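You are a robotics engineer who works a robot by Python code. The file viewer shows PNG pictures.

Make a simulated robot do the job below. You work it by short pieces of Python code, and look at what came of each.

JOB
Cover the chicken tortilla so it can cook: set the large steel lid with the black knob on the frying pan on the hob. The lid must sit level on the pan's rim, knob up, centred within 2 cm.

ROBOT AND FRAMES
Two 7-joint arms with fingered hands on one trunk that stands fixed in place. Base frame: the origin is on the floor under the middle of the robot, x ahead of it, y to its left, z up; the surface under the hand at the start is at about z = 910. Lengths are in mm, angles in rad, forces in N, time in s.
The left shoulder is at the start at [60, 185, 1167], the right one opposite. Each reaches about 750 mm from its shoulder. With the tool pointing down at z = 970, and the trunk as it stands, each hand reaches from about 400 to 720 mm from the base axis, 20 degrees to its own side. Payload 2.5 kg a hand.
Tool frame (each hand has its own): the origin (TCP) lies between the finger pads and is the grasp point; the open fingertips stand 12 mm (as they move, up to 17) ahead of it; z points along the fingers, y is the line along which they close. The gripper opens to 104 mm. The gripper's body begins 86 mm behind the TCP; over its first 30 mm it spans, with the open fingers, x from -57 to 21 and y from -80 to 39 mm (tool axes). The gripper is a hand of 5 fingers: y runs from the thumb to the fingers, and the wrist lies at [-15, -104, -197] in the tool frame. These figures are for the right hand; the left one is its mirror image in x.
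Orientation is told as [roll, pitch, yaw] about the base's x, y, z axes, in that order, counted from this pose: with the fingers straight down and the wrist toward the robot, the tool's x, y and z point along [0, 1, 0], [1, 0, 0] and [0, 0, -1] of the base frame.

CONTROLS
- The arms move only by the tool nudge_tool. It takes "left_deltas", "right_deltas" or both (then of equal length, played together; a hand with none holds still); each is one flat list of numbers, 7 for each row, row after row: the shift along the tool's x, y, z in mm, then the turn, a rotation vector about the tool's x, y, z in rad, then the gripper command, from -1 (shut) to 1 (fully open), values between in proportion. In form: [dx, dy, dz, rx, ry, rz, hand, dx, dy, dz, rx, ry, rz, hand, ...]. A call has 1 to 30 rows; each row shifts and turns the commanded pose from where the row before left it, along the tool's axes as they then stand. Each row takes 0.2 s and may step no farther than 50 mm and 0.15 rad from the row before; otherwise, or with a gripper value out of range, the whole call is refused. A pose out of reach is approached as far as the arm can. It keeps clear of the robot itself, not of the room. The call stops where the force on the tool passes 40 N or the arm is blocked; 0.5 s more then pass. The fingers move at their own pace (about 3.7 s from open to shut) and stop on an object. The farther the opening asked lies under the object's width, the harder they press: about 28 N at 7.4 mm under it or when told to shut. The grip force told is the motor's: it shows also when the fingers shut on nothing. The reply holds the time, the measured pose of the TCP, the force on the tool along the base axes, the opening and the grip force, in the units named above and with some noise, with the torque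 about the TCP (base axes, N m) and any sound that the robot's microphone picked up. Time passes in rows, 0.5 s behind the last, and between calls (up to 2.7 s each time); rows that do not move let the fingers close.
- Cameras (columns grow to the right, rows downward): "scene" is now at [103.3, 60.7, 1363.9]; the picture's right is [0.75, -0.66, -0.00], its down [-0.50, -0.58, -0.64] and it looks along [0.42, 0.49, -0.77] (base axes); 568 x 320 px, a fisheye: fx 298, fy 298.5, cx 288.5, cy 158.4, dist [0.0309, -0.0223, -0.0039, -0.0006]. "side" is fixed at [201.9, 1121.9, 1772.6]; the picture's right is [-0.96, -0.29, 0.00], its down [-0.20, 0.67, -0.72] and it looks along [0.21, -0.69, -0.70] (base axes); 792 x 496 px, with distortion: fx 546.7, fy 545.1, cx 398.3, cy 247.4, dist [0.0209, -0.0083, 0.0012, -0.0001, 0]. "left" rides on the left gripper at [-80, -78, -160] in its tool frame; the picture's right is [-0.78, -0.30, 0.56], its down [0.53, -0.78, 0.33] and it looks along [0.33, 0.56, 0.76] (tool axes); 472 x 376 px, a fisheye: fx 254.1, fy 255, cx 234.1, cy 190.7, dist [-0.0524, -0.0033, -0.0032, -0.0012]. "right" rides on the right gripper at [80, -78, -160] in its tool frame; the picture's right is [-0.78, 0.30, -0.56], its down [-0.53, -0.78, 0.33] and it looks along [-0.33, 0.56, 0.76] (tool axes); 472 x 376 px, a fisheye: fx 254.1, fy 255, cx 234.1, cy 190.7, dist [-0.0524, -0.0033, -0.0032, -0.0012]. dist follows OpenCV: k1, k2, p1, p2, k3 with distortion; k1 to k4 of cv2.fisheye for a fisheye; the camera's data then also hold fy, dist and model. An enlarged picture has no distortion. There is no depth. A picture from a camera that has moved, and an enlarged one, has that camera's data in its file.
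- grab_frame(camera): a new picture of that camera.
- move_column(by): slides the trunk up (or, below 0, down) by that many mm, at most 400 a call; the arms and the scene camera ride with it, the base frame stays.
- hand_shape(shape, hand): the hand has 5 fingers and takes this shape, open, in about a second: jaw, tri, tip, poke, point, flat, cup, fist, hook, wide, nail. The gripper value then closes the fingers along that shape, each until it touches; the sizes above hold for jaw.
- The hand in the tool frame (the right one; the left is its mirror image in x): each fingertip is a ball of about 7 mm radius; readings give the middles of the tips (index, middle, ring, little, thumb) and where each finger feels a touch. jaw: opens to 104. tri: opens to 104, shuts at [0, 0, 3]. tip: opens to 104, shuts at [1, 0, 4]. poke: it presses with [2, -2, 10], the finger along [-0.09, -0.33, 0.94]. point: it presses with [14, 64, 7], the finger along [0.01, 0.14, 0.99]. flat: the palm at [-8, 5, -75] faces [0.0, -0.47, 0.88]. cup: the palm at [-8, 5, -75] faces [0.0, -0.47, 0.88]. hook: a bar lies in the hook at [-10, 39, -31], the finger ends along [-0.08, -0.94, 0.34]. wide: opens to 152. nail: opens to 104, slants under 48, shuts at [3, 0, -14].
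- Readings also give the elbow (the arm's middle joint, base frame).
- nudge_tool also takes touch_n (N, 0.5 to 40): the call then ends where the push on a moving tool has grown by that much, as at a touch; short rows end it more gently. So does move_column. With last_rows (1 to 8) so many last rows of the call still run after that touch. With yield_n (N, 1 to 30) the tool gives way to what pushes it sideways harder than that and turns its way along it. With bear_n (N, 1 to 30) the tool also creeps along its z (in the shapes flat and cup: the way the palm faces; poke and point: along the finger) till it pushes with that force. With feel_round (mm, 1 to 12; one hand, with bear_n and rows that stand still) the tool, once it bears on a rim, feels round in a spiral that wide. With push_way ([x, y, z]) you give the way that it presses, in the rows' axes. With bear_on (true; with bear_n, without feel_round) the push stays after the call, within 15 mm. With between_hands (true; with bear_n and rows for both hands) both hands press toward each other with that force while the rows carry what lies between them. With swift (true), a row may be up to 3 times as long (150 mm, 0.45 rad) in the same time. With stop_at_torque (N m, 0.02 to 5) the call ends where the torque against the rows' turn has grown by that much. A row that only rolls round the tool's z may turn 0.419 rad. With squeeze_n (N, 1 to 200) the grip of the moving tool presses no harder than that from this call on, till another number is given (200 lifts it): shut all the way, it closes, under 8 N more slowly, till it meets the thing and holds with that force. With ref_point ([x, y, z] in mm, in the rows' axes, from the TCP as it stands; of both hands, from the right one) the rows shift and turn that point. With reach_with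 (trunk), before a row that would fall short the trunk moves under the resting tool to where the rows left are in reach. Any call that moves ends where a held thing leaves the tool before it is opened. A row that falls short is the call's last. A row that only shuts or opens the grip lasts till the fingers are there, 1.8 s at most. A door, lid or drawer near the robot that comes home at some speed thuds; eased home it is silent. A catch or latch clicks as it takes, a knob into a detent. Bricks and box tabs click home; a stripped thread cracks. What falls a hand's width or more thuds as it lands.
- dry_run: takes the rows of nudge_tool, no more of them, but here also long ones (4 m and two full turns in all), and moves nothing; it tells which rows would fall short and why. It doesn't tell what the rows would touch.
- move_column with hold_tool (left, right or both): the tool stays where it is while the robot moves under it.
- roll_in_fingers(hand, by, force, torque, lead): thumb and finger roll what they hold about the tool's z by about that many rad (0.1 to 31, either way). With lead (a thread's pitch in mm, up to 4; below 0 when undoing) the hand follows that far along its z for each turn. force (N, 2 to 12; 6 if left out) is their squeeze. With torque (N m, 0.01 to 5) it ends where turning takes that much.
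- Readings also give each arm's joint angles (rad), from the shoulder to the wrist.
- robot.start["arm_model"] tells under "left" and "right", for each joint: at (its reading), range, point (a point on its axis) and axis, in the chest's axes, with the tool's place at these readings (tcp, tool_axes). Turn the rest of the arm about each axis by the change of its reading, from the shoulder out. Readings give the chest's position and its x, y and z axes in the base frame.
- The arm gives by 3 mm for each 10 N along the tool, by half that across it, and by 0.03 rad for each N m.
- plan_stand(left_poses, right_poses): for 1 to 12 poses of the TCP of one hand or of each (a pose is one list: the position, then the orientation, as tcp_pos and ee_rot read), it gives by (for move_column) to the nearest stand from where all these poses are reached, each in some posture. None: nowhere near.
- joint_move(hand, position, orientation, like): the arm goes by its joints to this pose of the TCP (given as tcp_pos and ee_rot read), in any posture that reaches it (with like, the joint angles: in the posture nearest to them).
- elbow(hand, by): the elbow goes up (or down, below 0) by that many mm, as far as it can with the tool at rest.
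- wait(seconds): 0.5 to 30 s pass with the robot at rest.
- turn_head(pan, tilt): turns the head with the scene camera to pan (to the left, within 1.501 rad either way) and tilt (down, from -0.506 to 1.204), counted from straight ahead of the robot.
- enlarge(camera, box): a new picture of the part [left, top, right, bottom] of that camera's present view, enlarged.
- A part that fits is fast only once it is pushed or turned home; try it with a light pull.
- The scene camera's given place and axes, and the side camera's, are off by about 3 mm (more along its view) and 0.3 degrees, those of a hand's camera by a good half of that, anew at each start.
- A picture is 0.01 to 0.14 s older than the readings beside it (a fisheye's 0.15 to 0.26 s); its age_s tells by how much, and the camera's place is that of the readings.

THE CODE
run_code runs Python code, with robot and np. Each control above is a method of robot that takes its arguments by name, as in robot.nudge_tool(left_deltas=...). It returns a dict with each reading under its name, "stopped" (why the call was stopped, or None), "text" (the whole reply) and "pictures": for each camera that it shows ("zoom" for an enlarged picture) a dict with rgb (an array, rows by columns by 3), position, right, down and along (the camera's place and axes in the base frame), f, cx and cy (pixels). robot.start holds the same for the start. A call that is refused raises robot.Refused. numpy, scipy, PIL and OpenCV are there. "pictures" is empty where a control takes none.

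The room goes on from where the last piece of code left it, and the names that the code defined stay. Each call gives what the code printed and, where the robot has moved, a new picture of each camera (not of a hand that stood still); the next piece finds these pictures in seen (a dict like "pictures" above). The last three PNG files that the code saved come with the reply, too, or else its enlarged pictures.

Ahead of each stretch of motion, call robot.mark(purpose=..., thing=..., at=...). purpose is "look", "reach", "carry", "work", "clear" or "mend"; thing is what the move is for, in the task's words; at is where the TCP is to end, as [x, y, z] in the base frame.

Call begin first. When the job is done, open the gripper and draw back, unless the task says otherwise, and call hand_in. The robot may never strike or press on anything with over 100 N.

Request:
begin()

```text
The code runs in /workdir/runs/start0.
time: 0.0
left_tcp_pos: [266.9, 356.0, 1167.1]
left_ee_rot: [-0.001, 0.001, -0.002]
left_force: [0.5, -0.9, 0.5]
left_ft_torque: [0.02, 0.0, 0.03]
left_finger_gap: 103.8
left_grip_force: 0.1
left_shape: jaw
left_fingertips: [[-6.4, 58.6, 2.9], [10.9, 58.9, 4.3], [27.8, 59.8, -0.6], [43.1, 56.6, -19.3], [-0.5, -59.0, 1.1]]
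left_joint angles: [1.143, 2.133, -0.442, 2.138, 2.049, -1.414, 0.269]
left_elbow: [-56.7, 417.1, 1239.0]
right_tcp_pos: [381.7, 21.1, 1239.1]
right_ee_rot: [-0.002, 0.001, 0.0]
right_force: [0.0, -0.5, 0.6]
right_ft_torque: [0.02, -0.01, 0.01]
right_finger_gap: 103.4
right_grip_force: 0.0
right_shape: jaw
right_fingertips: [[5.5, 57.8, 3.4], [-11.6, 59.2, 3.9], [-27.6, 59.0, -1.0], [-42.7, 57.5, -18.8], [-0.3, -59.0, 2.0]]
right_joint angles: [2.424, 0.279, -1.515, 1.609, -1.367, 1.674, -1.792]
right_elbow: [231.1, -238.8, 1366.6]
trunk travel left (down, up): [-722.0, 128.0]
chest position: [2.1, 2.0, 1166.8]
chest axes: [[1.0, 0.0, -0.0019], [0.0, 1.0, -0.0018], [0.0019, 0.0018, 1.0]]
head pan, tilt: [0.853, 0.869]
at 0 s; pictures: scene, right, left, side
```

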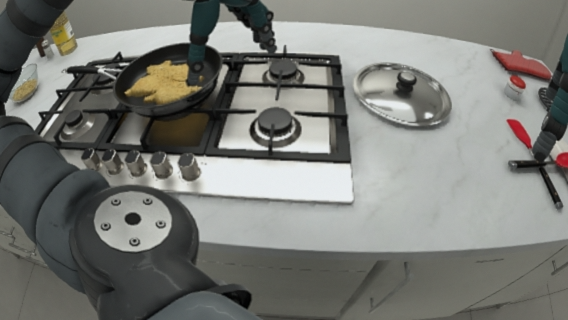

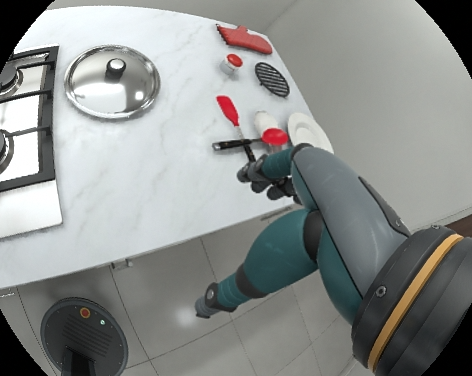

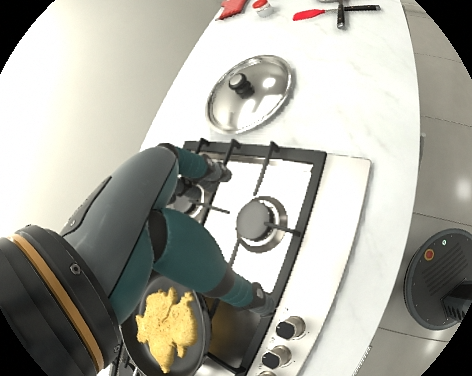

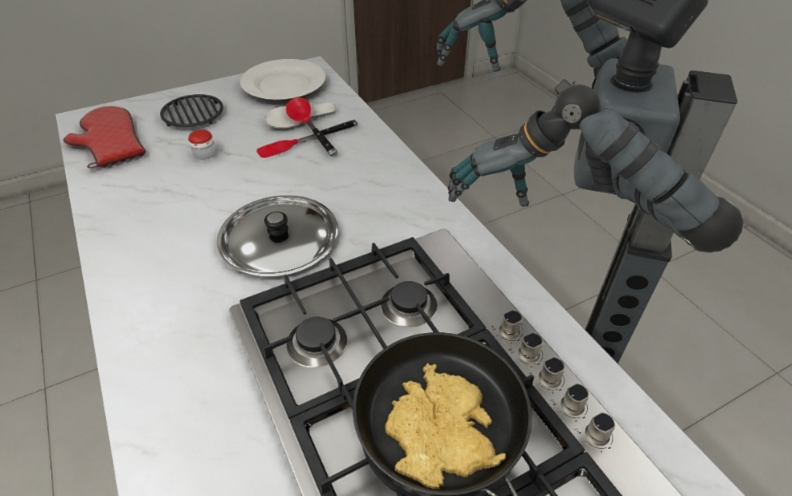

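```python
print(robot.start.keys())
for k,p in robot.start['pictures'].items():
    print(k,{a:(b if a!='rgb' else b.shape) for a,b in p.items()})
print(robot.start['arm_model'])
z1=robot.enlarge(camera='side',box=[205,180,355,290])
z2=robot.enlarge(camera='side',box=[335,320,555,496])
z3=robot.enlarge(camera='scene',box=[340,50,465,140])
for z in (z1,z2,z3):
    print(z['text']); p=z['pictures']['zoom']; print({a:(b if a!='rgb' else b.shape) for a,b in p.items()})
```

```text
dict_keys(['stopped', 'text', 'time', 'left_tcp_pos', 'left_ee_rot', 'left_force', 'left_ft_torque', 'left_finger_gap', 'left_grip_force', 'left_shape', 'left_fingertips', 'left_joint angles', 'left_elbow', 'right_tcp_pos', 'right_ee_rot', 'right_force', 'right_ft_torque', 'right_finger_gap', 'right_grip_force', 'right_shape', 'right_fingertips', 'right_joint angles', 'right_elbow', 'trunk travel left (down, up)', 'chest position', 'chest axes', 'head pan, tilt', 'pictures', 'arm_model'])
scene {'position': array([ 103.3,   60.7, 1363.9]), 'right': array([ 7.539e-01, -6.569e-01, -3.000e-04]), 'down': array([-0.5031, -0.5771, -0.6433]), 'along': array([ 0.4224,  0.4851, -0.7656]), 'f': 298.0, 'cx': 288.5, 'cy': 158.4, 'fy': 298.5, 'dist': array([ 0.0309, -0.0223, -0.0039, -0.0006]), 'model': 'fisheye', 'age_s': 0.242, 'rgb': (320, 568, 3)}
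right {'position': array([ 304.8,   99.8, 1400.5]), 'right': array([ 0.2964, -0.7762,  0.5565]), 'down': array([-0.7774, -0.5346, -0.3316]), 'along': array([ 0.5548, -0.3344, -0.7619]), 'f': 254.1, 'cx': 234.1, 'cy': 190.7, 'fy': 255.0, 'dist': array([-0.0524, -0.0033, -0.0032, -0.0012]), 'model': 'fisheye', 'age_s': 0.223, 'rgb': (376, 472, 3)}
left {'position': array([ 190.8,  276.1, 1326.4]), 'right': array([-0.2945, -0.777 , -0.5564]), 'down': array([-0.7773,  0.5334, -0.3335]), 'along': array([ 0.5558,  0.3343, -0.7611]), 'f': 254.1, 'cx': 234.1, 'cy': 190.7, 'fy': 255.0, 'dist': array([-0.0524, -0.0033, -0.0032, -0.0012]), 'model': 'fisheye', 'age_s': 0.19, 'rgb': (376, 472, 3)}
side {'position': array([ 201.9, 1121.9, 1772.6]), 'right': array([-0.9566, -0.2912,  0.    ]), 'down': array([-0.2033,  0.6678, -0.716 ]), 'along': array([ 0.2085, -0.685 , -0.6981]), 'f': 546.7, 'cx': 398.3, 'cy': 247.4, 'fy': 545.1, 'dist': array([ 0.0209, -0.0083,  0.0012, -0.0001,  0.    ]), 'model': 'radial', 'age_s': 0.052, 'rgb': (496, 792, 3)}
{'left': {'at': [1.14319, 2.13262, -0.44087, 2.13803, 2.04884, -1.41372, 0.26948], 'range': [[-1.15192, 2.96706], [-0.40143, 2.56563], [-2.56563, 2.56563], [0.03491, 2.51327], [-2.86234, 2.86234], [-2.00713, 2.00713], [-3.00197, 3.00197]], 'point': [[57.8, 122.7, 0.3], [57.8, 182.9, 0.4], [18.5, 251.4, 18.3], [-59.2, 415.8, 73.7], [9.8, 411.0, 121.4], [157.7, 365.2, 199.5], [191.0, 365.4, 155.7]], 'axis': [[0.0, -1.0, -0.0018], [0.413, -0.0016, 0.9107], [0.4852, -0.8459, -0.2215], [0.5209, 0.4831, -0.7038], [-0.853, 0.2638, -0.4502], [-0.2113, -0.9635, -0.1642], [-0.6047, -0.0031, 0.7965]], 'slides': [False, False, False, False, False, False, False], 'tcp': [262.9, 351.0, 2.6], 'tool_axes': [[-0.0008, 1.0, 0.0033], [1.0, 0.0007, 0.0036], [0.0036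, 0.0033, -1.0]]}, 'right': {'at': [2.42513, 0.27873, -1.5146, 1.61007, -1.36624, 1.67307, -1.79298], 'range': [[-1.15192, 2.96706], [-0.40143, 2.56563], [-2.56563, 2.56563], [0.03491, 2.51327], [-2.86234, 2.86234], [-2.00713, 2.00713], [-3.00197, 3.00197]], 'point': [[57.8, -126.9, -0.2], [57.8, -187.1, -0.3], [108.8, -209.5, 58.5], [230.6, -242.6, 200.6], [252.5, -168.2, 233.0], [272.1, -0.1, 270.7], [305.3, 0.1, 226.9]], 'axis': [[0.0, -1.0, -0.0018], [0.7553, 0.0012, -0.6553], [0.63, -0.2765, 0.7257], [-0.7643, -0.0552, 0.6425], [0.1128, 0.9695, 0.2174], [-0.777, 0.2224, -0.5889], [0.6046, 0.0029, -0.7966]], 'slides': [False, False, False, False, False, False, False], 'tcp': [377.2, 15.6, 73.9], 'tool_axes': [[-0.0001, 1.0, 0.0036], [1.0, 0.0001, 0.0034], [0.0034, 0.0036, -1.0]]}}
4.52 times; it has an f, cx and cy of its own
{'position': array([ 201.9, 1121.9, 1772.6]), 'right': array([-0.9566, -0.2912,  0.    ]), 'down': array([-0.2033,  0.6678, -0.716 ]), 'along': array([ 0.2085, -0.685 , -0.6981]), 'f': 2470.0, 'cx': 929.1, 'cy': 305.2, 'age_s': 0.052, 'rgb': (498, 792, 3)}
2.84 times; it has an f, cx and cy of its own
{'position': array([ 201.9, 1121.9, 1772.6]), 'right': array([-0.9566, -0.2912,  0.    ]), 'down': array([-0.2033,  0.6678, -0.716 ]), 'along': array([ 0.2085, -0.685 , -0.6981]), 'f': 1553.9, 'cx': 263.6, 'cy': -206.5, 'age_s': 0.052, 'rgb': (498, 792, 3)}
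3.62 times; it has an f, cx and cy of its own
{'position': array([ 103.3,   60.7, 1363.9]), 'right': array([ 7.539e-01, -6.569e-01, -3.000e-04]), 'down': array([-0.5031, -0.5771, -0.6433]), 'along': array([ 0.4224,  0.4851, -0.7656]), 'f': 1078.3, 'cx': -188.6, 'cy': 549.0, 'age_s': 0.242, 'rgb': (568, 568, 3)}
at 0 s; pictures: 002_zoom.png, 003_zoom.png, 004_zoom.png
```

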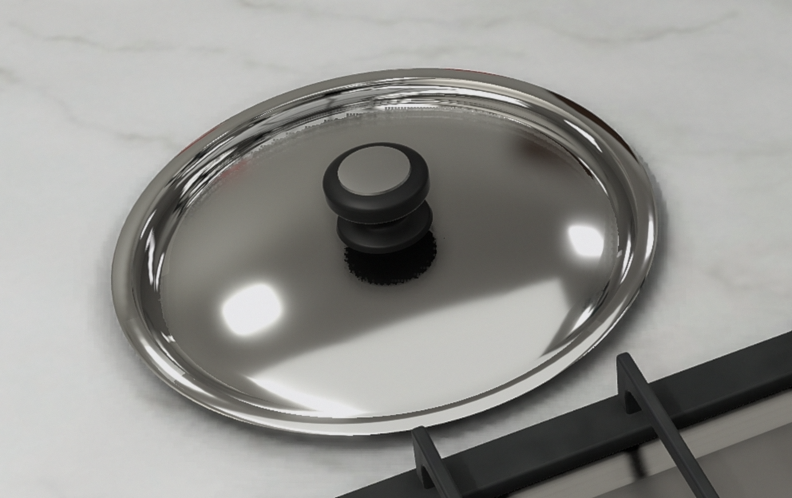

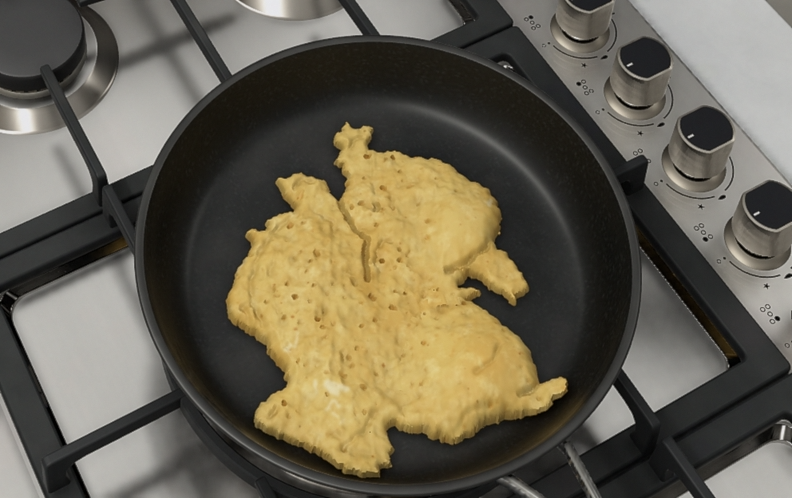

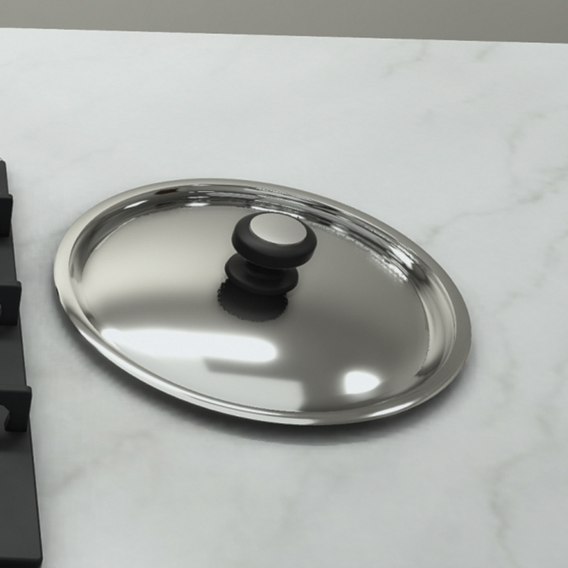

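```python
z4=robot.enlarge(camera='scene',box=[55,25,235,130])
z5=robot.enlarge(camera='right',box=[55,35,170,130])
z6=robot.enlarge(camera='left',box=[195,45,305,140])
for z in (z4,z5,z6):
    print(z['text']); p=z['pictures']['zoom']; print({a:(b if a!='rgb' else b.shape) for a,b in p.items()})
```

```text
2.12 times; it has an f, cx and cy of its own
{'position': array([ 103.3,   60.7, 1363.9]), 'right': array([ 7.539e-01, -6.569e-01, -3.000e-04]), 'down': array([-0.5031, -0.5771, -0.6433]), 'along': array([ 0.4224,  0.4851, -0.7656]), 'f': 630.6, 'cx': 682.5, 'cy': 508.9, 'age_s': 0.242, 'rgb': (568, 568, 3)}
2.09 times; it has an f, cx and cy of its own
{'position': array([ 304.8,   99.8, 1400.5]), 'right': array([ 0.2964, -0.7762,  0.5565]), 'down': array([-0.7774, -0.5346, -0.3316]), 'along': array([ 0.5548, -0.3344, -0.7619]), 'f': 530.8, 'cx': 612.4, 'cy': 567.4, 'age_s': 0.223, 'rgb': (472, 472, 3)}
3.62 times; it has an f, cx and cy of its own
{'position': array([ 190.8,  276.1, 1326.4]), 'right': array([-0.2945, -0.777 , -0.5564]), 'down': array([-0.7773,  0.5334, -0.3335]), 'along': array([ 0.5558,  0.3343, -0.7611]), 'f': 919.4, 'cx': 164.6, 'cy': 643.6, 'age_s': 0.19, 'rgb': (472, 472, 3)}
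at 0 s; pictures: 005_zoom.png, 006_zoom.png, 007_zoom.png
```

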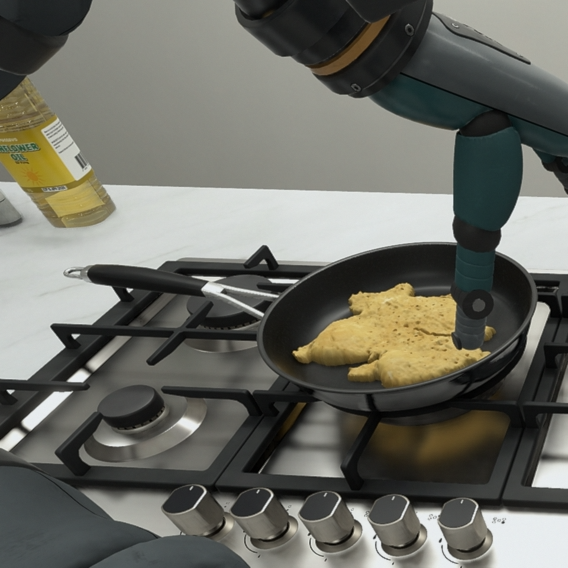

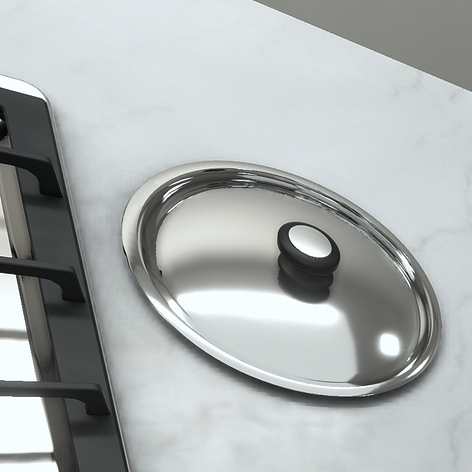

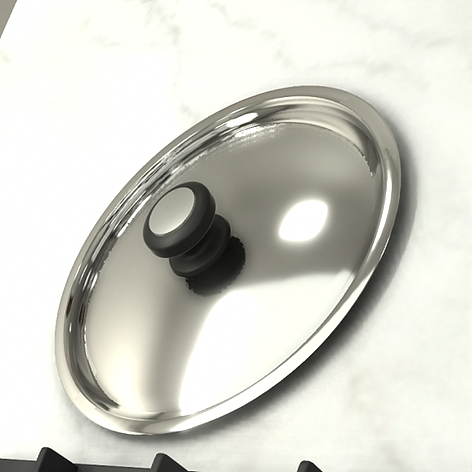

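```python
from scipy.optimize import least_squares
from scipy.spatial.transform import Rotation as Rot
import cv2
from PIL import Image
Z=[None]+[z['pictures']['zoom'] for z in (z1,z2,z3,z4,z5,z6)]
def ray(p,u,v):
    if p.get('model')=='fisheye':
        K=np.array([[p['f'],0,p['cx']],[0,p['fy'],p['cy']],[0,0,1]])
        x,y=cv2.fisheye.undistortPoints(np.array([[[u,v]]],float),K,np.array(p['dist'],float))[0,0]
    elif p.get('model')=='radial':
        K=np.array([[p['f'],0,p['cx']],[0,p['fy'],p['cy']],[0,0,1]])
        x,y=cv2.undistortPoints(np.array([[[u,v]]],float),K,np.array(p['dist'],float))[0,0]
    else:
        x=(u-p['cx'])/p['f'];y=(v-p['cy'])/p['f']
    d=p['right']*x+p['down']*y+p['along']
    return np.array(p['position'],float),d/np.linalg.norm(d)
def proj(p,X):
    X=np.atleast_2d(np.array(X,float))-p['position']
    c=np.stack([X@p['right'],X@p['down'],X@p['along']],1)
    if p.get('model')=='fisheye':
        K=np.array([[p['f'],0,p['cx']],[0,p['fy'],p['cy']],[0,0,1]])
        return cv2.fisheye.projectPoints(c[None],np.zeros(3),np.zeros(3),K,np.array(p['dist'],float))[0][0]
    if p.get('model')=='radial':
        K=np.array([[p['f'],0,p['cx']],[0,p['fy'],p['cy']],[0,0,1]])
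        return cv2.projectPoints(c,np.zeros(3),np.zeros(3),K,np.array(p['dist'],float))[0][:,0]
    return np.stack([p['cx']+p['f']*c[:,0]/c[:,2],p['cy']+p['f']*c[:,1]/c[:,2]],1)
def tri(obs):
    A=np.zeros((3,3));b=np.zeros(3);rs=[]
    for p,u,v in obs:
        o,d=ray(p,u,v);M=np.eye(3)-np.outer(d,d);A+=M;b+=M@o;rs.append((o,M))
    X=np.linalg.solve(A,b)
    return X,[np.round(M@(X-o),1) for o,M in rs]
def onz(p,u,v,z):
    o,d=ray(p,u,v);return o+d*(z-o[2])/d[2]
print(tri([(Z[1],374,169),(Z[3],277.5,228),(Z[5],310,241),(Z[6],171.5,210)]))
def fitcirc(obs,x0):
    def res(x):
        return [np.linalg.norm(onz(p,u,v,x[2])[:2]-x[:2])-x[3] for p,pts in obs for u,v in pts]
    r=least_squares(res,x0);return r.x.round(1),np.round(r.fun,1)
lidobs=[(Z[1],[(111,285),(659,215),(430,68),(340,436),(200,139),(560,96),(170,385),(560,364)]),
(Z[3],[(54,270),(471,335),(205,179),(320,425),(120,368),(400,234)]),
(Z[5],[(122,230),(442,325),(215,161),(345,397),(200,346),(360,207)]),
(Z[6],[(55,350),(401,175),(315,86),(140,434),(150,162),(320,343)])]
print(fitcirc(lidobs,[600,100,920,120]))
panobs=[(Z[2],[(135,260),(641,270),(375,36),(200,101),(540,96),(180,388),(590,410),(380,497)]),
(Z[4],[(257,340),(537,295),(430,243),(365,394),(320,268),(500,358),(290,379)])]
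print(fitcirc(panobs,[400,550,1000,130]))
for o in lidobs:
    f=least_squares(lambda x:[np.linalg.norm(onz(o[0],u,v,920)[:2]-x[:2])-x[2] for u,v in o[1]],[600,100,120]);print(f.x)
```

```text
(array([733.4996439 , 319.63415823, 965.36528727]), [array([-0.4,  1. , -1.2]), array([ 2.5, -1.7,  2.8]), array([-1.1,  2.7,  0.2]), array([-1. , -1.9, -1.8])])
(array([734.5, 318.5, 918.5, 136. ]), array([ 1.1,  1.9,  3.1, -0.3,  1.3,  1.5, -0.7, -4.6,  4.4, -4.1, -4.4,
        2.3,  6.2, -7.5, -2. ,  3.4, -1.4,  1. , -2.3,  2.2,  4.8, -4.3,
       -0.6,  0.2,  3.8, -5. ]))
(array([ 265.7,  681.8, 1000.8,  137.6]), array([-0.1,  0.6,  1.3,  1.4, -2. ,  0.1, -1.5,  0.4,  1.6, -3.1, -2.5,
       -1.1,  2.8,  3.8, -1.8]))
[735.02708383 317.9921102  136.17527988]
[725.81229805 318.61686659 134.74086078]
[735.18261308 315.52885512 135.96334293]
[736.45987418 321.83132836 135.65882504]
at 0 s; pictures: none, as the robot has not moved
```

```python
k1=robot.enlarge(camera='side',box=[250,200,305,250])['pictures']['zoom']
k2=robot.enlarge(camera='scene',box=[385,60,430,105])['pictures']['zoom']
k3=robot.enlarge(camera='left',box=[220,65,262,107])['pictures']['zoom']
for p in (k1,k2,k3): print(p['f'],p['cx'],p['cy'])
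am=robot.start['arm_model']['left']
chest=np.array(robot.start['chest position']);CA=np.array(robot.start['chest axes']).T
def fk(q,full=False):
    R=np.eye(3);t=np.zeros(3);pts=[]
    for i in range(7):
        a=np.array(am['axis'][i]);a=a/np.linalg.norm(a);p=np.array(am['point'][i])
        pts.append(R@p+t)
        Ri=Rot.from_rotvec(a*(q[i]-am['at'][i])).as_matrix()
        t=t+R@(p-Ri@p);R=R@Ri
    P=R@np.array(am['tcp'])+t;A=R@np.array(am['tool_axes']).T
    if full:return CA@P+chest,CA@A,[CA@p+chest for p in pts]
    return CA@P+chest,CA@A
q0=np.array(robot.start['left_joint angles'])
print(fk(q0))
for e in [0.035,0.2,0.3,0.4,0.5,0.6,0.8,1.0]:
    q=q0.copy();q[3]=e;P,A,pts=fk(q,True);print(e,np.linalg.norm(pts[5]-pts[1]),A.T@(pts[5]-P))
```

```text
5441.1 1596.8 472.6
2118.9 -636.8 872.1
1760.8 182.4 1021.0
(array([ 264.84114984,  353.13191401, 1167.93788996]), array([[-9.98805121e-04,  1.00000808e+00,  2.55227800e-04],
       [ 1.00000603e+00,  9.13774515e-04,  1.30609471e-03],
       [ 1.30871259e-03,  2.54106011e-04, -1.00001446e+00]]))
0.035 525.6445589187749 [  14.93400177 -104.48214094 -197.23304958]
0.2 526.3922216492414 [  14.93393814 -104.48221559 -197.23295035]
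0.3 525.1033910773999 [  14.93388417 -104.48224472 -197.23289163]
0.4 522.5031505840305 [  14.93382109 -104.48226014 -197.23283681]
0.5 518.5980143763612 [  14.93375141 -104.48226122 -197.23278808]
0.6 513.3977668333712 [  14.93367787 -104.4822479  -197.23274735]
0.8 499.16727601975384 [  14.93353098 -104.48218062 -197.23269601]
1.0 479.95426136492057 [  14.93340351 -104.48206873 -197.23269087]
at 0 s; pictures: 008_zoom.png, 009_zoom.png, 010_zoom.png
```

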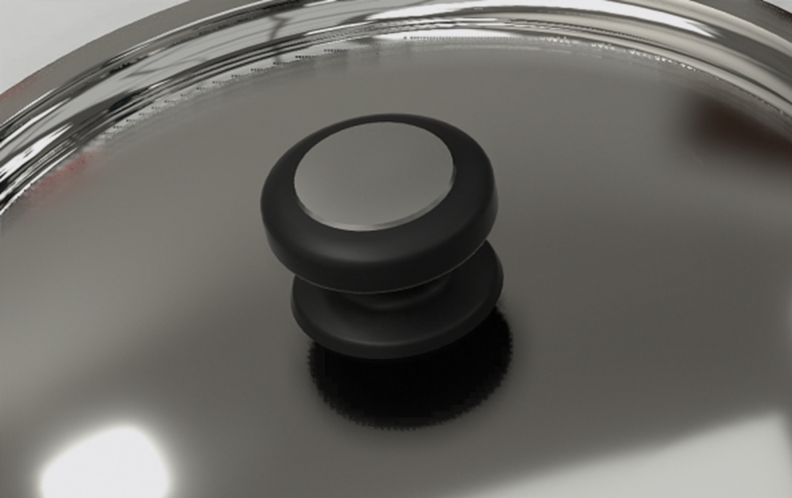

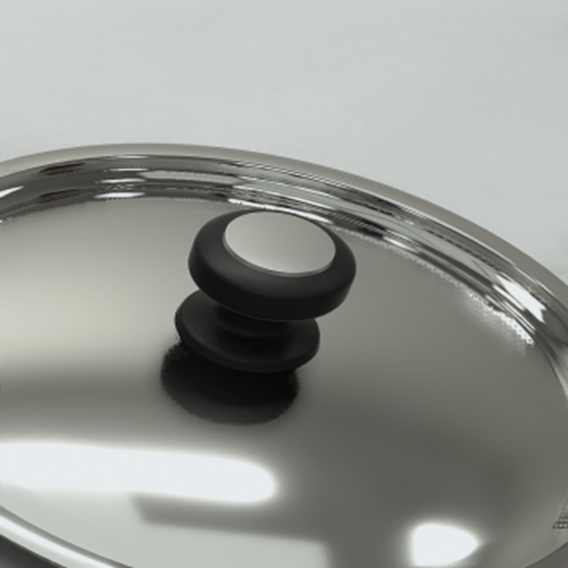

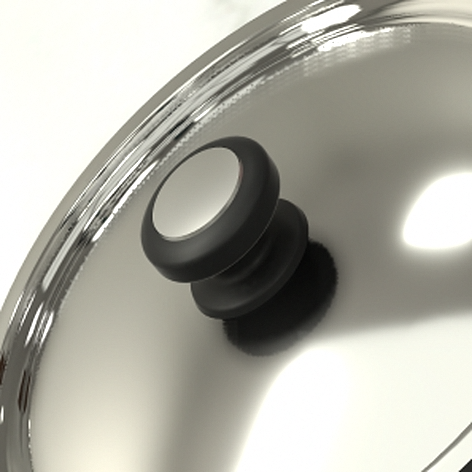

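```python
def circ(c,r,z,n=90):
    t=np.linspace(0,2*np.pi,n);return np.stack([c[0]+r*np.cos(t),c[1]+r*np.sin(t),np.full(n,z)],1)
def draw(p,curves,sc=1,gamma=1):
    im=(255*(p['rgb']/255.)**gamma).astype(np.uint8).copy()
    im=cv2.resize(im,None,fx=sc,fy=sc,interpolation=cv2.INTER_CUBIC)
    cols=[(255,0,0),(0,255,0),(0,128,255),(255,255,0),(255,0,255),(0,255,255),(255,128,0)]
    for i,c in enumerate(curves):
        for u,v in proj(p,c):
            if abs(u)<5000 and abs(v)<5000: cv2.circle(im,(int(round((u+.5)*sc-.5)),int(round((v+.5)*sc-.5))),1,cols[i%7],-1)
    return im
ims=[]
for p,uv in ((k1,(374.5,175)),(k2,(279,242)),(k3,(196.5,193))):
    c=onz(p,*uv,965);print(c)
    im=draw(p,[circ(c,17,965,40),circ(c,24.5,958,40),circ(c,24,951,40),circ(c,22.5,932,40),circ(c,12,938,30)],gamma=.6)
    ims.append(im[:472])
Image.fromarray(np.hstack([ims[0][:,200:580],ims[1][:,120:420],ims[2][:,100:380]])).save('kn.png')
```

```text
[734.44126441 317.7673379  965.        ]
[726.78897723 319.58034138 965.        ]
[736.38179054 321.96385364 965.        ]
at 0 s; pictures: kn.png
```

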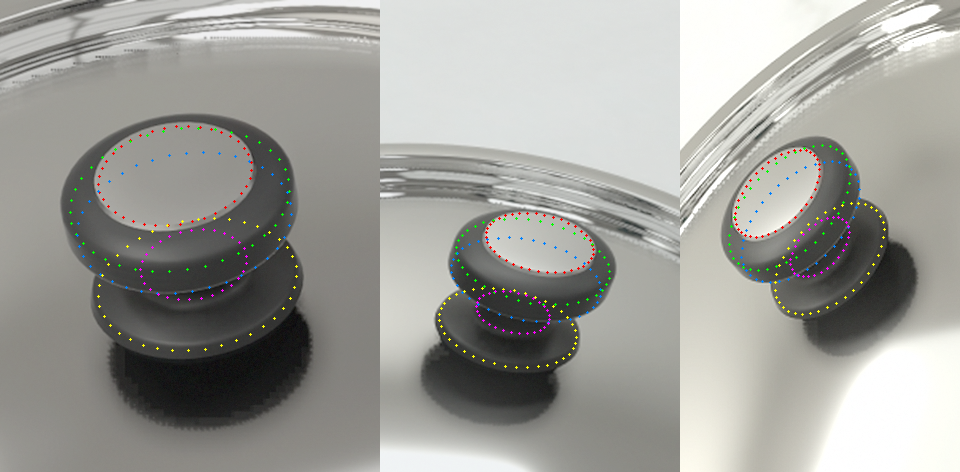

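```python
h1=robot.enlarge(camera='side',box=[430,100,600,215])['pictures']['zoom']
h2=robot.enlarge(camera='side',box=[420,0,540,80])['pictures']['zoom']
R0=np.array([[0,1,0],[1,0,0],[0,0,-1.]]).T
def rpy2R(e): return Rot.from_euler('xyz',e).as_matrix()@R0
def R2rpy(R): return Rot.from_matrix(R@R0.T).as_euler('xyz')
W=np.array([15,-104.5,-197.2])
def gR(al,be,az):
    # al: tilt of the closing line, be: tilt about it, az: azimuth of the wrist->TCP line
    al,be,az=np.radians([al,be,az])
    u=np.array([np.sin(be)*np.cos(al),np.sin(al),-np.cos(be)*np.cos(al)])
    f=-W-(-W@u)*u;f/=np.linalg.norm(f);l=np.cross(u,f)
    return Rot.from_euler('z',az).as_matrix()@np.stack([f,l,u])
def rows_from(P,R,poses):
    out=[]
    for p,r,g in poses:
        out+=list(R.T@(p-P))+list(Rot.from_matrix(R.T@r).as_rotvec())+[g];P,R=p,r
    return [float(x) for x in out]
P0=np.array(robot.start['left_tcp_pos']);RS=rpy2R(robot.start['left_ee_rot'])
G=np.array([735,319.5,952])
for al,be in [(8,-28),(8,-32),(8,-36),(8,-40),(0,-42),(12,-32)]:
    R=gR(al,be,11.2)
    w=G+R@W
    r=robot.dry_run(left_deltas=rows_from(P0,RS,[(G-60*R[:,2],R,1),(G,R,1)]))
    print(al,be,R2rpy(R).round(2),w.round(),np.linalg.norm(w-[60,185,1167]).round(1),r['text'])
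    print(robot.plan_stand(left_poses=[list(G)+list(R2rpy(R))])['text'])
```

```text
8 -28 [-0.49 -0.14  0.89] [ 573.  287. 1103.] 527.1 every row is in reach
left fingertips at the last pose, as now bent (base frame): [[776.0, 360.0, 962.0], [766.0, 370.0, 953.0], [754.0, 382.0, 949.0], [734.0, 393.0, 958.0], [699.0, 273.0, 943.0]]
by: None
8 -32 [-0.56 -0.14  0.95] [ 566.  286. 1095.] 521.4 every row is in reach
left fingertips at the last pose, as now bent (base frame): [[774.0, 362.0, 962.0], [764.0, 372.0, 953.0], [751.0, 383.0, 947.0], [730.0, 393.0, 955.0], [702.0, 271.0, 943.0]]
by: None
8 -36 [-0.63 -0.14  1.  ] [ 560.  285. 1087.] 516.0 every row is in reach
left fingertips at the last pose, as now bent (base frame): [[771.0, 364.0, 963.0], [762.0, 373.0, 952.0], [749.0, 383.0, 946.0], [727.0, 393.0, 952.0], [704.0, 270.0, 943.0]]
by: None
8 -40 [-0.7  -0.14  1.04] [ 553.  284. 1078.] 511.0 every row is in reach
left fingertips at the last pose, as now bent (base frame): [[769.0, 365.0, 963.0], [760.0, 374.0, 952.0], [747.0, 383.0, 944.0], [725.0, 392.0, 948.0], [706.0, 268.0, 944.0]]
by: None
0 -42 [-0.73  0.    1.14] [ 561.  285. 1089.] 517.1 every row is in reach
left fingertips at the last pose, as now bent (base frame): [[765.0, 369.0, 955.0], [754.0, 375.0, 943.0], [741.0, 382.0, 935.0], [718.0, 390.0, 939.0], [711.0, 265.0, 952.0]]
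by: None
12 -32 [-0.56 -0.21  0.91] [ 559.  285. 1086.] 515.6 every row is in reach
left fingertips at the last pose, as now bent (base frame): [[775.0, 360.0, 966.0], [765.0, 371.0, 957.0], [754.0, 382.0, 952.0], [733.0, 393.0, 959.0], [700.0, 273.0, 939.0]]
by: None
at 0 s; pictures: scene, side, 011_zoom.png, 012_zoom.png
```

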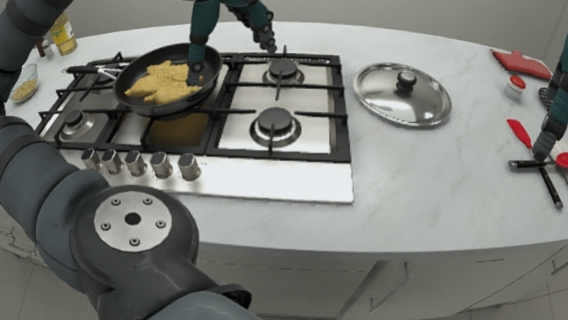

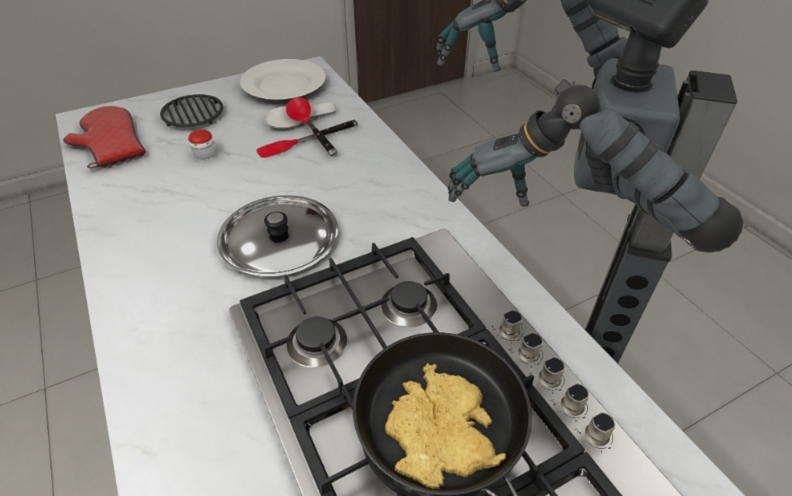

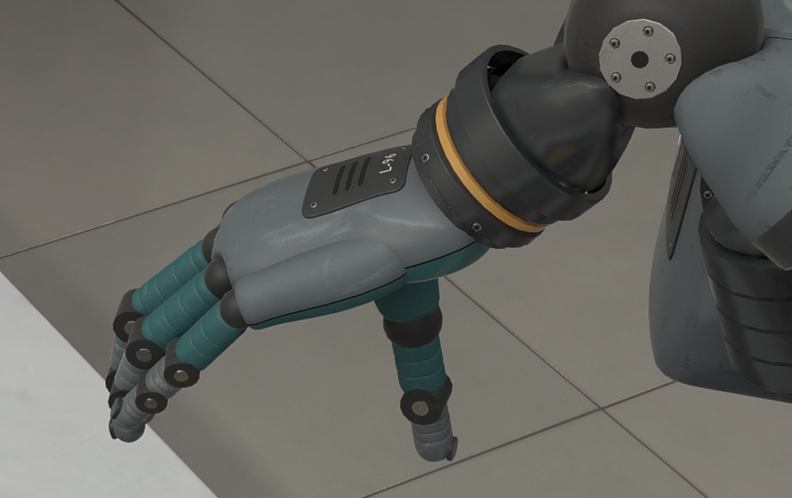

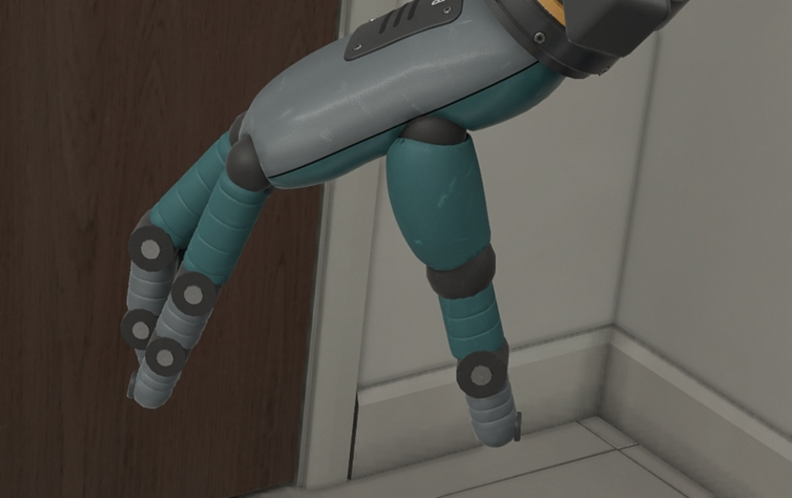

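```python
for al,be in [(0,0),(8,-15),(8,-20),(8,-24),(8,-26),(8,-28),(8,-45),(8,-50),(8,-60),(8,45),(8,55)]:
    R=gR(al,be,11.2)
    w=G+R@W
    r=robot.dry_run(left_deltas=rows_from(P0,RS,[(G-60*R[:,2],R,1),(G,R,1)]))
    print(al,be,R2rpy(R).round(2),w.round(),np.linalg.norm(w-[60,185,1167]).round(1),r['text'].split('left fingertips')[0])
    print(robot.plan_stand(left_poses=[[float(x) for x in list(G)+list(R2rpy(R))]])['text'])
print(r.keys())
```

```text
0 0 [0.   0.   0.34] [ 631.  299. 1149.] 583.0 left hand would fall short: row 1, 2 (row 1: the arm is stretched; short by 64.0 mm and 0.052 rad; no clear posture reaches the last pose from here; with reach_with the robot looks for a place from which the rows are in reach)

by: None
8 -15 [-0.26 -0.14  0.66] [ 593.  291. 1122.] 545.0 left hand would fall short: row 2 (row 2: joint 4 at its end (1 is at the shoulder); short by 60.0 mm and 0.0 rad; no clear posture reaches the last pose from here; with reach_with the robot looks for a place from which the rows are in reach)

by: None
8 -20 [-0.35 -0.14  0.76] [ 586.  290. 1116.] 538.5 left hand would fall short: row 2 (row 2: the arm is stretched; short by 26.0 mm and 0.0 rad; no clear posture reaches the last pose from here; with reach_with the robot looks for a place from which the rows are in reach)

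by: None
8 -24 [-0.42 -0.14  0.83] [ 580.  289. 1110.] 532.8 left hand would fall short: row 2 (row 2: the arm is stretched; short by 10.0 mm and 0.0 rad; no clear posture reaches the last pose from here; with reach_with the robot looks for a place from which the rows are in reach)

by: None
8 -26 [-0.45 -0.14  0.86] [ 576.  288. 1106.] 530.0 left hand would fall short: row 2 (row 2: the arm is stretched; short by 4.0 mm and 0.0 rad; the last pose is in reach with the trunk moved by -50.0 mm; with reach_with the robot looks for a place from which the rows are in reach)

by: None
8 -28 [-0.49 -0.14  0.89] [ 573.  287. 1103.] 527.1 every row is in reach

by: None
8 -45 [-0.79 -0.14  1.09] [ 546.  282. 1065.] 505.6 every row is in reach

by: -100.0
8 -50 [-0.87 -0.14  1.13] [ 539.  281. 1052.] 501.4 every row is in reach

by: -100.0
8 -60 [-1.05 -0.14  1.19] [ 527.  278. 1022.] 497.4 every row is in reach

by: -100.0
8 45 [ 0.79 -0.14 -0.61] [ 559.  285. 1086.] 515.6 every row is in reach

by: None
8 55 [ 0.96 -0.14 -0.71] [ 544.  282. 1062.] 504.4 every row is in reach

by: -100.0
dict_keys(['stopped', 'text', 'every row is in reach', 'left fingertips at the last pose, as now bent (base frame)', 'pictures'])
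at 0 s; pictures: scene, side
```

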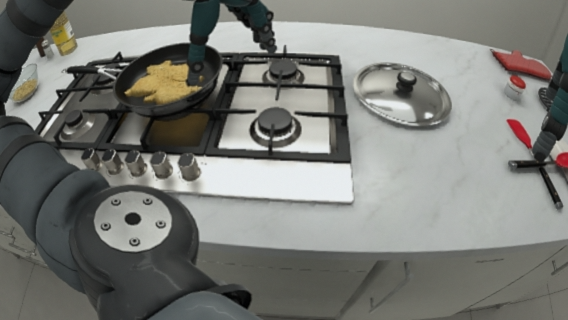

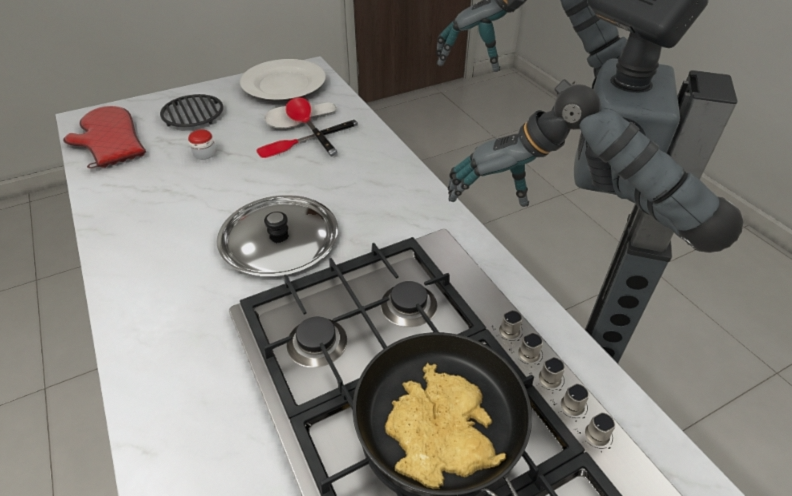

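```python
from scipy.spatial.transform import Slerp
RG=gR(8,-35,11.2);G=np.array([734.5,319.5,953.5])
RP=gR(8,-35,55)
PAN=np.array([266,682,1036.])
PRE=G-70*RG[:,2]
d=robot.dry_run(left_deltas=rows_from(P0,RS,[(PRE,RG,1),(G,RG,1),(G+[0,0,60],RG,1),(G+[-60,60,135],gR(8,-35,17),1),(PAN+[0,0,50],RP,1),(PAN,RP,1)]))
print(d['text'])
def seg(P,R,P1,R1,g0,g1,n,ease=True):
    sl=Slerp([0,1],Rot.from_matrix([R,R1]));o=[]
    for i in range(1,n+1):
        t=i/n;s=t*t*(3-2*t) if ease else t
        o.append((P+(P1-P)*s,sl(s).as_matrix(),g0+(g1-g0)*s))
    return o
def show(r):
    print('stopped:',r['stopped'])
    for k in r:
        if k.startswith('left') or k in('time','chest position') or 'sound' in k: print(' ',k,r[k])
if 'every row is in reach' in d['text']:
    robot.mark(purpose='reach',thing='black knob of the large steel lid',at=[float(x) for x in G])
    r=robot.hand_shape(shape='tri',hand='left');show(r)
    r=robot.nudge_tool(left_deltas=rows_from(P0,RS,seg(P0,RS,PRE,RG,1,0.65,15)));show(r)
    CP,CR=PRE.copy(),RG.copy();print(PRE,R2rpy(RG))
```

```text
every row is in reach
left fingertips at the last pose, as now bent (base frame): [[261.0, 738.0, 1046.0], [247.0, 738.0, 1036.0], [231.0, 737.0, 1030.0], [209.0, 729.0, 1036.0], [276.0, 623.0, 1027.0]]
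stopped: None
  time 0.9
  left_tcp_pos [266.8, 355.7, 1167.5]
  left_ee_rot [-0.003, 0.003, -0.002]
  left_force [0.4, -0.6, -0.5]
  left_ft_torque [0.0, -0.04, 0.01]
  left_finger_gap 102.1
  left_grip_force 0.1
  left_shape tri
  left_fingertips [[-9.4, 57.7, 2.9], [9.3, 58.9, 3.7], [24.8, -6.9, -51.7], [36.9, -9.0, -55.4], [-0.5, -59.0, 1.1]]
  left_joint angles [1.141, 2.131, -0.436, 2.136, 2.051, -1.415, 0.271]
  left_elbow [-56.7, 417.1, 1239.0]
  chest position [2.1, 2.0, 1166.8]
stopped: None
  time 5.5
  left_tcp_pos [690.0, 334.4, 1013.8]
  left_ee_rot [-0.609, -0.14, 0.972]
  left_force [-0.1, 1.0, 0.7]
  left_ft_torque [-0.01, -0.02, -0.01]
  left_finger_gap 88.4
  left_grip_force 0.1
  left_shape tri
  left_fingertips [[-9.6, 49.4, 3.5], [7.6, 50.1, 3.6], [24.8, -7.5, -55.6], [36.4, -8.6, -61.2], [0.1, -51.1, 3.5]]
  left_joint angles [-1.138, 2.545, 0.583, 1.122, 1.159, -0.522, 2.154]
  left_elbow [274.2, 328.4, 1246.1]
  left hand out of reach, approached as far as the arm can row 15 (row 15: joint 1, 2 at its end (1 is at the shoulder); short by 7.0 mm and 0.017 rad)
  left joints allow a turn about the tool's z of [0.349, 0.0]
  chest position [4.4, 1.2, 1167.4]
[ 696.6569019   335.10882333 1010.2826079 ] [-0.61086524 -0.13962634  0.98339083]
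at 5 s; pictures: scene, left, side
```

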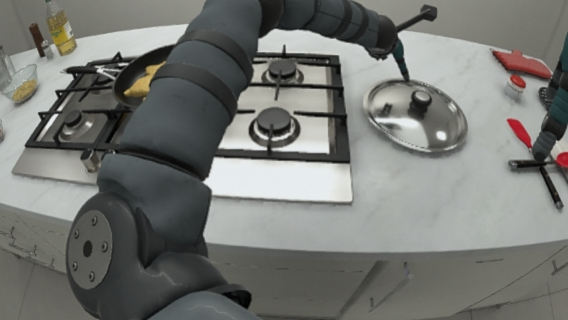

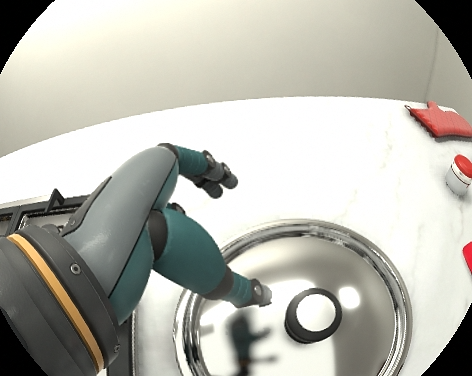

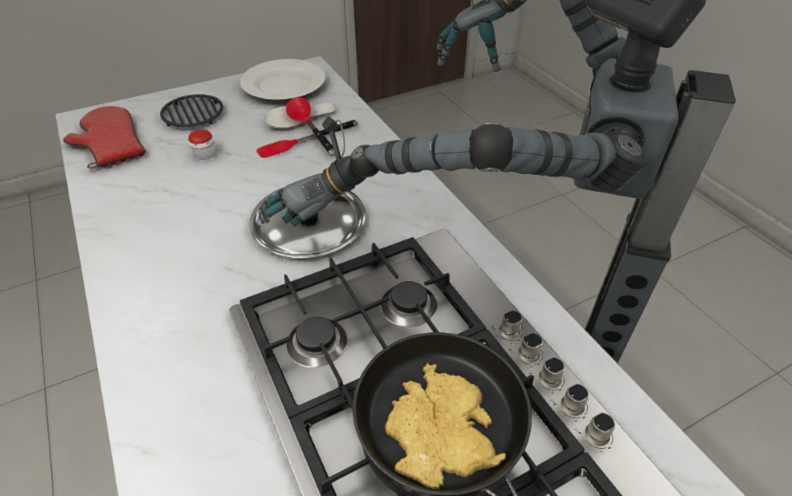

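```python
print(r['text'])
S1=dict(seen)
a1=robot.enlarge(camera='left',box=[270,275,358,360])['pictures']['zoom']
a2=robot.enlarge(camera='scene',box=[355,65,480,165])['pictures']['zoom']
fr=robot.grab_frame(camera='right')['pictures']['right']
X,e=tri([(seen['left'],316,312),(seen['scene'],423,96)]);print(X,e)
uv=proj(fr,X)[0];print(uv)
a3=robot.enlarge(camera='right',box=[int(uv[0]-60),int(uv[1]-45),int(uv[0]+60),int(uv[1]+70)])['pictures']['zoom']
```

```text
time: 5.5
left_tcp_pos: [690.0, 334.4, 1013.8]
left_ee_rot: [-0.609, -0.14, 0.972]
left_force: [-0.1, 1.0, 0.7]
left_ft_torque: [-0.01, -0.02, -0.01]
left_finger_gap: 88.4
left_grip_force: 0.1
left_shape: tri
left_fingertips: [[-9.6, 49.4, 3.5], [7.6, 50.1, 3.6], [24.8, -7.5, -55.6], [36.4, -8.6, -61.2], [0.1, -51.1, 3.5]]
left_joint angles: [-1.138, 2.545, 0.583, 1.122, 1.159, -0.522, 2.154]
left_elbow: [274.2, 328.4, 1246.1]
left hand out of reach, approached as far as the arm can: row 15 (row 15: joint 1, 2 at its end (1 is at the shoulder); short by 7.0 mm and 0.017 rad)
right_tcp_pos: [381.6, 21.1, 1239.3]
right_ee_rot: [-0.004, 0.002, 0.0]
right_force: [-0.6, -0.3, -0.1]
right_ft_torque: [0.01, -0.02, 0.0]
right_finger_gap: 103.4
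right_grip_force: 0.0
right_shape: jaw
right_fingertips: [[5.5, 57.8, 3.4], [-11.6, 59.2, 3.9], [-27.6, 59.0, -1.0], [-42.7, 57.5, -18.8], [-0.3, -59.0, 2.0]]
right_joint angles: [2.431, 0.276, -1.511, 1.611, -1.361, 1.679, -1.789]
right_elbow: [230.6, -242.0, 1367.0]
left joints allow a turn about the tool's z of: [0.349, 0.0]
trunk travel left (down, up): [-722.0, 128.0]
chest position: [4.4, 1.2, 1167.4]
chest axes: [[1.0, 0.0, -0.0041], [0.0, 1.0, -0.0014], [0.0041, 0.0014, 1.0]]
head pan, tilt: [0.853, 0.869]
[692.43118357 251.86186777 959.51137233] [array([ 0.2, -0.5,  0.1]), array([-0.2,  0.5, -0.1])]
[125.67702442  86.86428057]
at 5 s; pictures: 053_zoom.png, 054_zoom.png, 056_zoom.png
```

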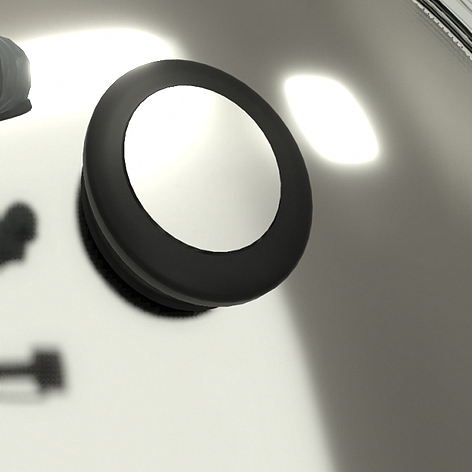

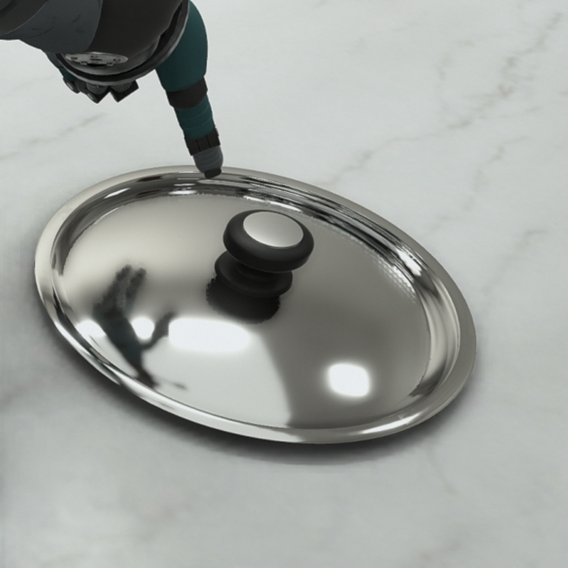

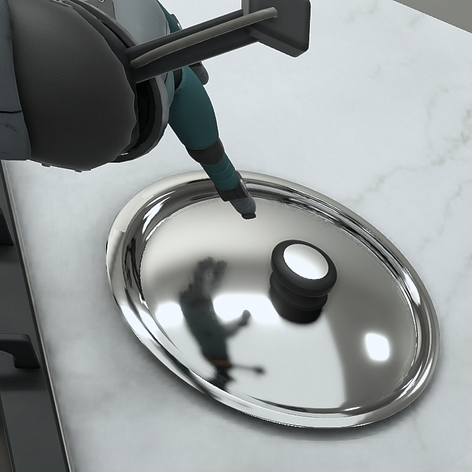

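```python
def disc(p,seed,th=None):
    g=cv2.GaussianBlur(p['rgb'].astype(np.float32).mean(2),(0,0),1)
    if th is None: th=(g[seed[1],seed[0]]+40)/2
    n,lab=cv2.connectedComponents((g>th).astype(np.uint8))
    m=(lab==lab[seed[1],seed[0]]).astype(np.uint8)
    c=max(cv2.findContours(m,cv2.RETR_EXTERNAL,cv2.CHAIN_APPROX_NONE)[0],key=len)[:,0].astype(float)
    return c
def circ_at(p,c,z):
    X=np.array([onz(p,u,v,z)[:2] for u,v in c])
    A=np.c_[2*X,np.ones(len(X))];s=np.linalg.lstsq(A,(X**2).sum(1),rcond=None)[0]
    rr=np.sqrt(s[2]+s[0]**2+s[1]**2)
    return np.array([s[0],s[1],rr,np.std(np.linalg.norm(X-s[:2],axis=1))])
for nm,p,s in (('left',a1,(205,170)),('scene',a2,(273,228)),('right',a3,(305,260)),('side0',k1,(374,175)),('scene0',k2,(279,242)),('left0',k3,(196,193)),('right0',Z[5],(310,241))):
    c=disc(p,s);print(nm,[circ_at(p,c,z).round(1).tolist() for z in (955,960,965)])
print(a1['position'])
qn=np.array(r['left_joint angles']);chest=np.array(r['chest position']);CA=np.array(r['chest axes']).T
print(fk(qn,True))
```

```text
left [[693.7, 251.5, 18.3, 0.1], [691.8, 251.8, 17.9, 0.1], [690.0, 252.2, 17.5, 0.1]]
scene [[743.6, 215.0, 235.0, 99.6], [735.8, 213.1, 232.1, 98.4], [727.9, 211.2, 229.3, 97.2]]
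right [[700.5, 250.3, 17.4, 0.3], [696.0, 248.6, 17.2, 0.3], [691.6, 246.9, 17.0, 0.3]]
side0 [[741.2, 308.1, 18.4, 0.3], [737.9, 313.1, 18.3, 0.3], [734.6, 318.0, 18.2, 0.3]]
scene0 [[754.0, 317.4, 127.8, 53.6], [746.1, 314.3, 126.3, 52.9], [738.1, 311.1, 124.7, 52.3]]
left0 [[751.6, 323.7, 18.7, 0.4], [744.1, 323.0, 18.4, 0.4], [736.5, 322.4, 18.2, 0.4]]
right0 [[744.4, 322.1, 17.6, 0.3], [739.5, 319.6, 17.4, 0.3], [734.6, 317.1, 17.2, 0.3]]
[ 611.8  265.3 1177.4]
(array([ 687.52660444,  331.18220338, 1016.47635305]), array([[-0.63223635,  0.55709389,  0.53853647],
       [ 0.52833654,  0.81831059, -0.22620195],
       [-0.56670865,  0.14156191, -0.81169634]]), [array([  62.20123,  123.90042, 1167.29124]), array([  62.19535888,  184.10055448, 1167.3207978 ]), array([ 123.0507197 ,  229.58881465, 1195.33340318]), array([ 277.75430874,  326.63255985, 1248.09481352]), array([ 358.73219788,  327.160225  , 1225.69496582]), array([ 513.6287444 ,  298.24061316, 1153.28759144]), array([ 555.76839598,  315.38726209, 1122.34136564])])
at 5 s; pictures: none, as the robot has not moved
```

```python
rng=np.array(am['range'])
OFF=np.array(r['left_tcp_pos'])-fk(qn)[0];print(OFF)
from scipy.optimize import minimize
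def ikm(P,R,dz,q0):
    # largest margin to the joint ends in this branch
    def eq(x):
        p,a=fk(x[:7]);return np.r_[(p+OFF+[0,0,dz]-P)/200,Rot.from_matrix(a@R.T).as_rotvec()]
    s=minimize(lambda x:-x[7],np.r_[q0,0],constraints=[{'type':'eq','fun':eq},{'type':'ineq','fun':lambda x:np.r_[x[:7]-rng[:,0]-x[7],rng[:,1]-x[:7]-x[7]]}],method='SLSQP',options={'maxiter':80})
    return s.x[7],s.x[:7],np.abs(eq(s.x)).max()
G=np.array([691.5,251.5,951])
for be in (-32,-36,-40):
  for az in (-20,-10,0,10):
    R=gR(8,be,az)
    print(be,az,[(dz,round(ikm(G,R,dz,qn)[0],3)) for dz in (-100,-130,-160,-190,-220)])
sc=robot.start['pictures']['scene']
print([onz(sc,u,v,910).round() for u,v in ((210,243),(350,253),(480,248),(560,240))])
```

```text
[ 2.47339556  3.21779662 -2.67635305]
-32 -20 [(-100, np.float64(0.018)), (-130, np.float64(0.037)), (-160, np.float64(0.044)), (-190, np.float64(0.038)), (-220, np.float64(0.013))]
-32 -10 [(-100, np.float64(0.032)), (-130, np.float64(0.05)), (-160, np.float64(0.058)), (-190, np.float64(0.054)), (-220, np.float64(0.034))]
-32 0 [(-100, np.float64(0.016)), (-130, np.float64(0.033)), (-160, np.float64(0.04)), (-190, np.float64(0.035)), (-220, np.float64(0.015))]
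-32 10 [(-100, np.float64(-0.025)), (-130, np.float64(-0.01)), (-160, np.float64(-0.005)), (-190, np.float64(-0.013)), (-220, np.float64(-0.036))]
-36 -20 [(-100, np.float64(0.035)), (-130, np.float64(0.058)), (-160, np.float64(0.07)), (-190, np.float64(0.069)), (-220, np.float64(0.053))]
-36 -10 [(-100, np.float64(0.047)), (-130, np.float64(0.07)), (-160, np.float64(0.081)), (-190, np.float64(0.082)), (-220, np.float64(0.069))]
-36 0 [(-100, np.float64(0.03)), (-130, np.float64(0.05)), (-160, np.float64(0.061)), (-190, np.float64(0.061)), (-220, np.float64(0.048))]
-36 10 [(-100, np.float64(-0.013)), (-130, np.float64(0.006)), (-160, np.float64(0.014)), (-190, np.float64(0.012)), (-220, np.float64(-0.004))]
-40 -20 [(-100, np.float64(0.048)), (-130, np.float64(0.076)), (-160, np.float64(0.092)), (-190, np.float64(0.096)), (-220, np.float64(0.088))]
-40 -10 [(-100, np.float64(0.06)), (-130, np.float64(0.086)), (-160, np.float64(0.102)), (-190, np.float64(0.107)), (-220, np.float64(0.1))]
-40 0 [(-100, np.float64(0.041)), (-130, np.float64(0.065)), (-160, np.float64(0.079)), (-190, np.float64(0.084)), (-220, np.float64(0.076))]
-40 10 [(-100, np.float64(-0.003)), (-130, np.float64(0.018)), (-160, np.float64(0.031)), (-190, np.float64(0.033)), (-220, np.float64(0.023))]
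[array([134., 296., 910.]), array([297., 131., 910.]), array([477., -42., 910.]), array([ 646., -212.,  910.])]
at 5 s; pictures: none, as the robot has not moved
```

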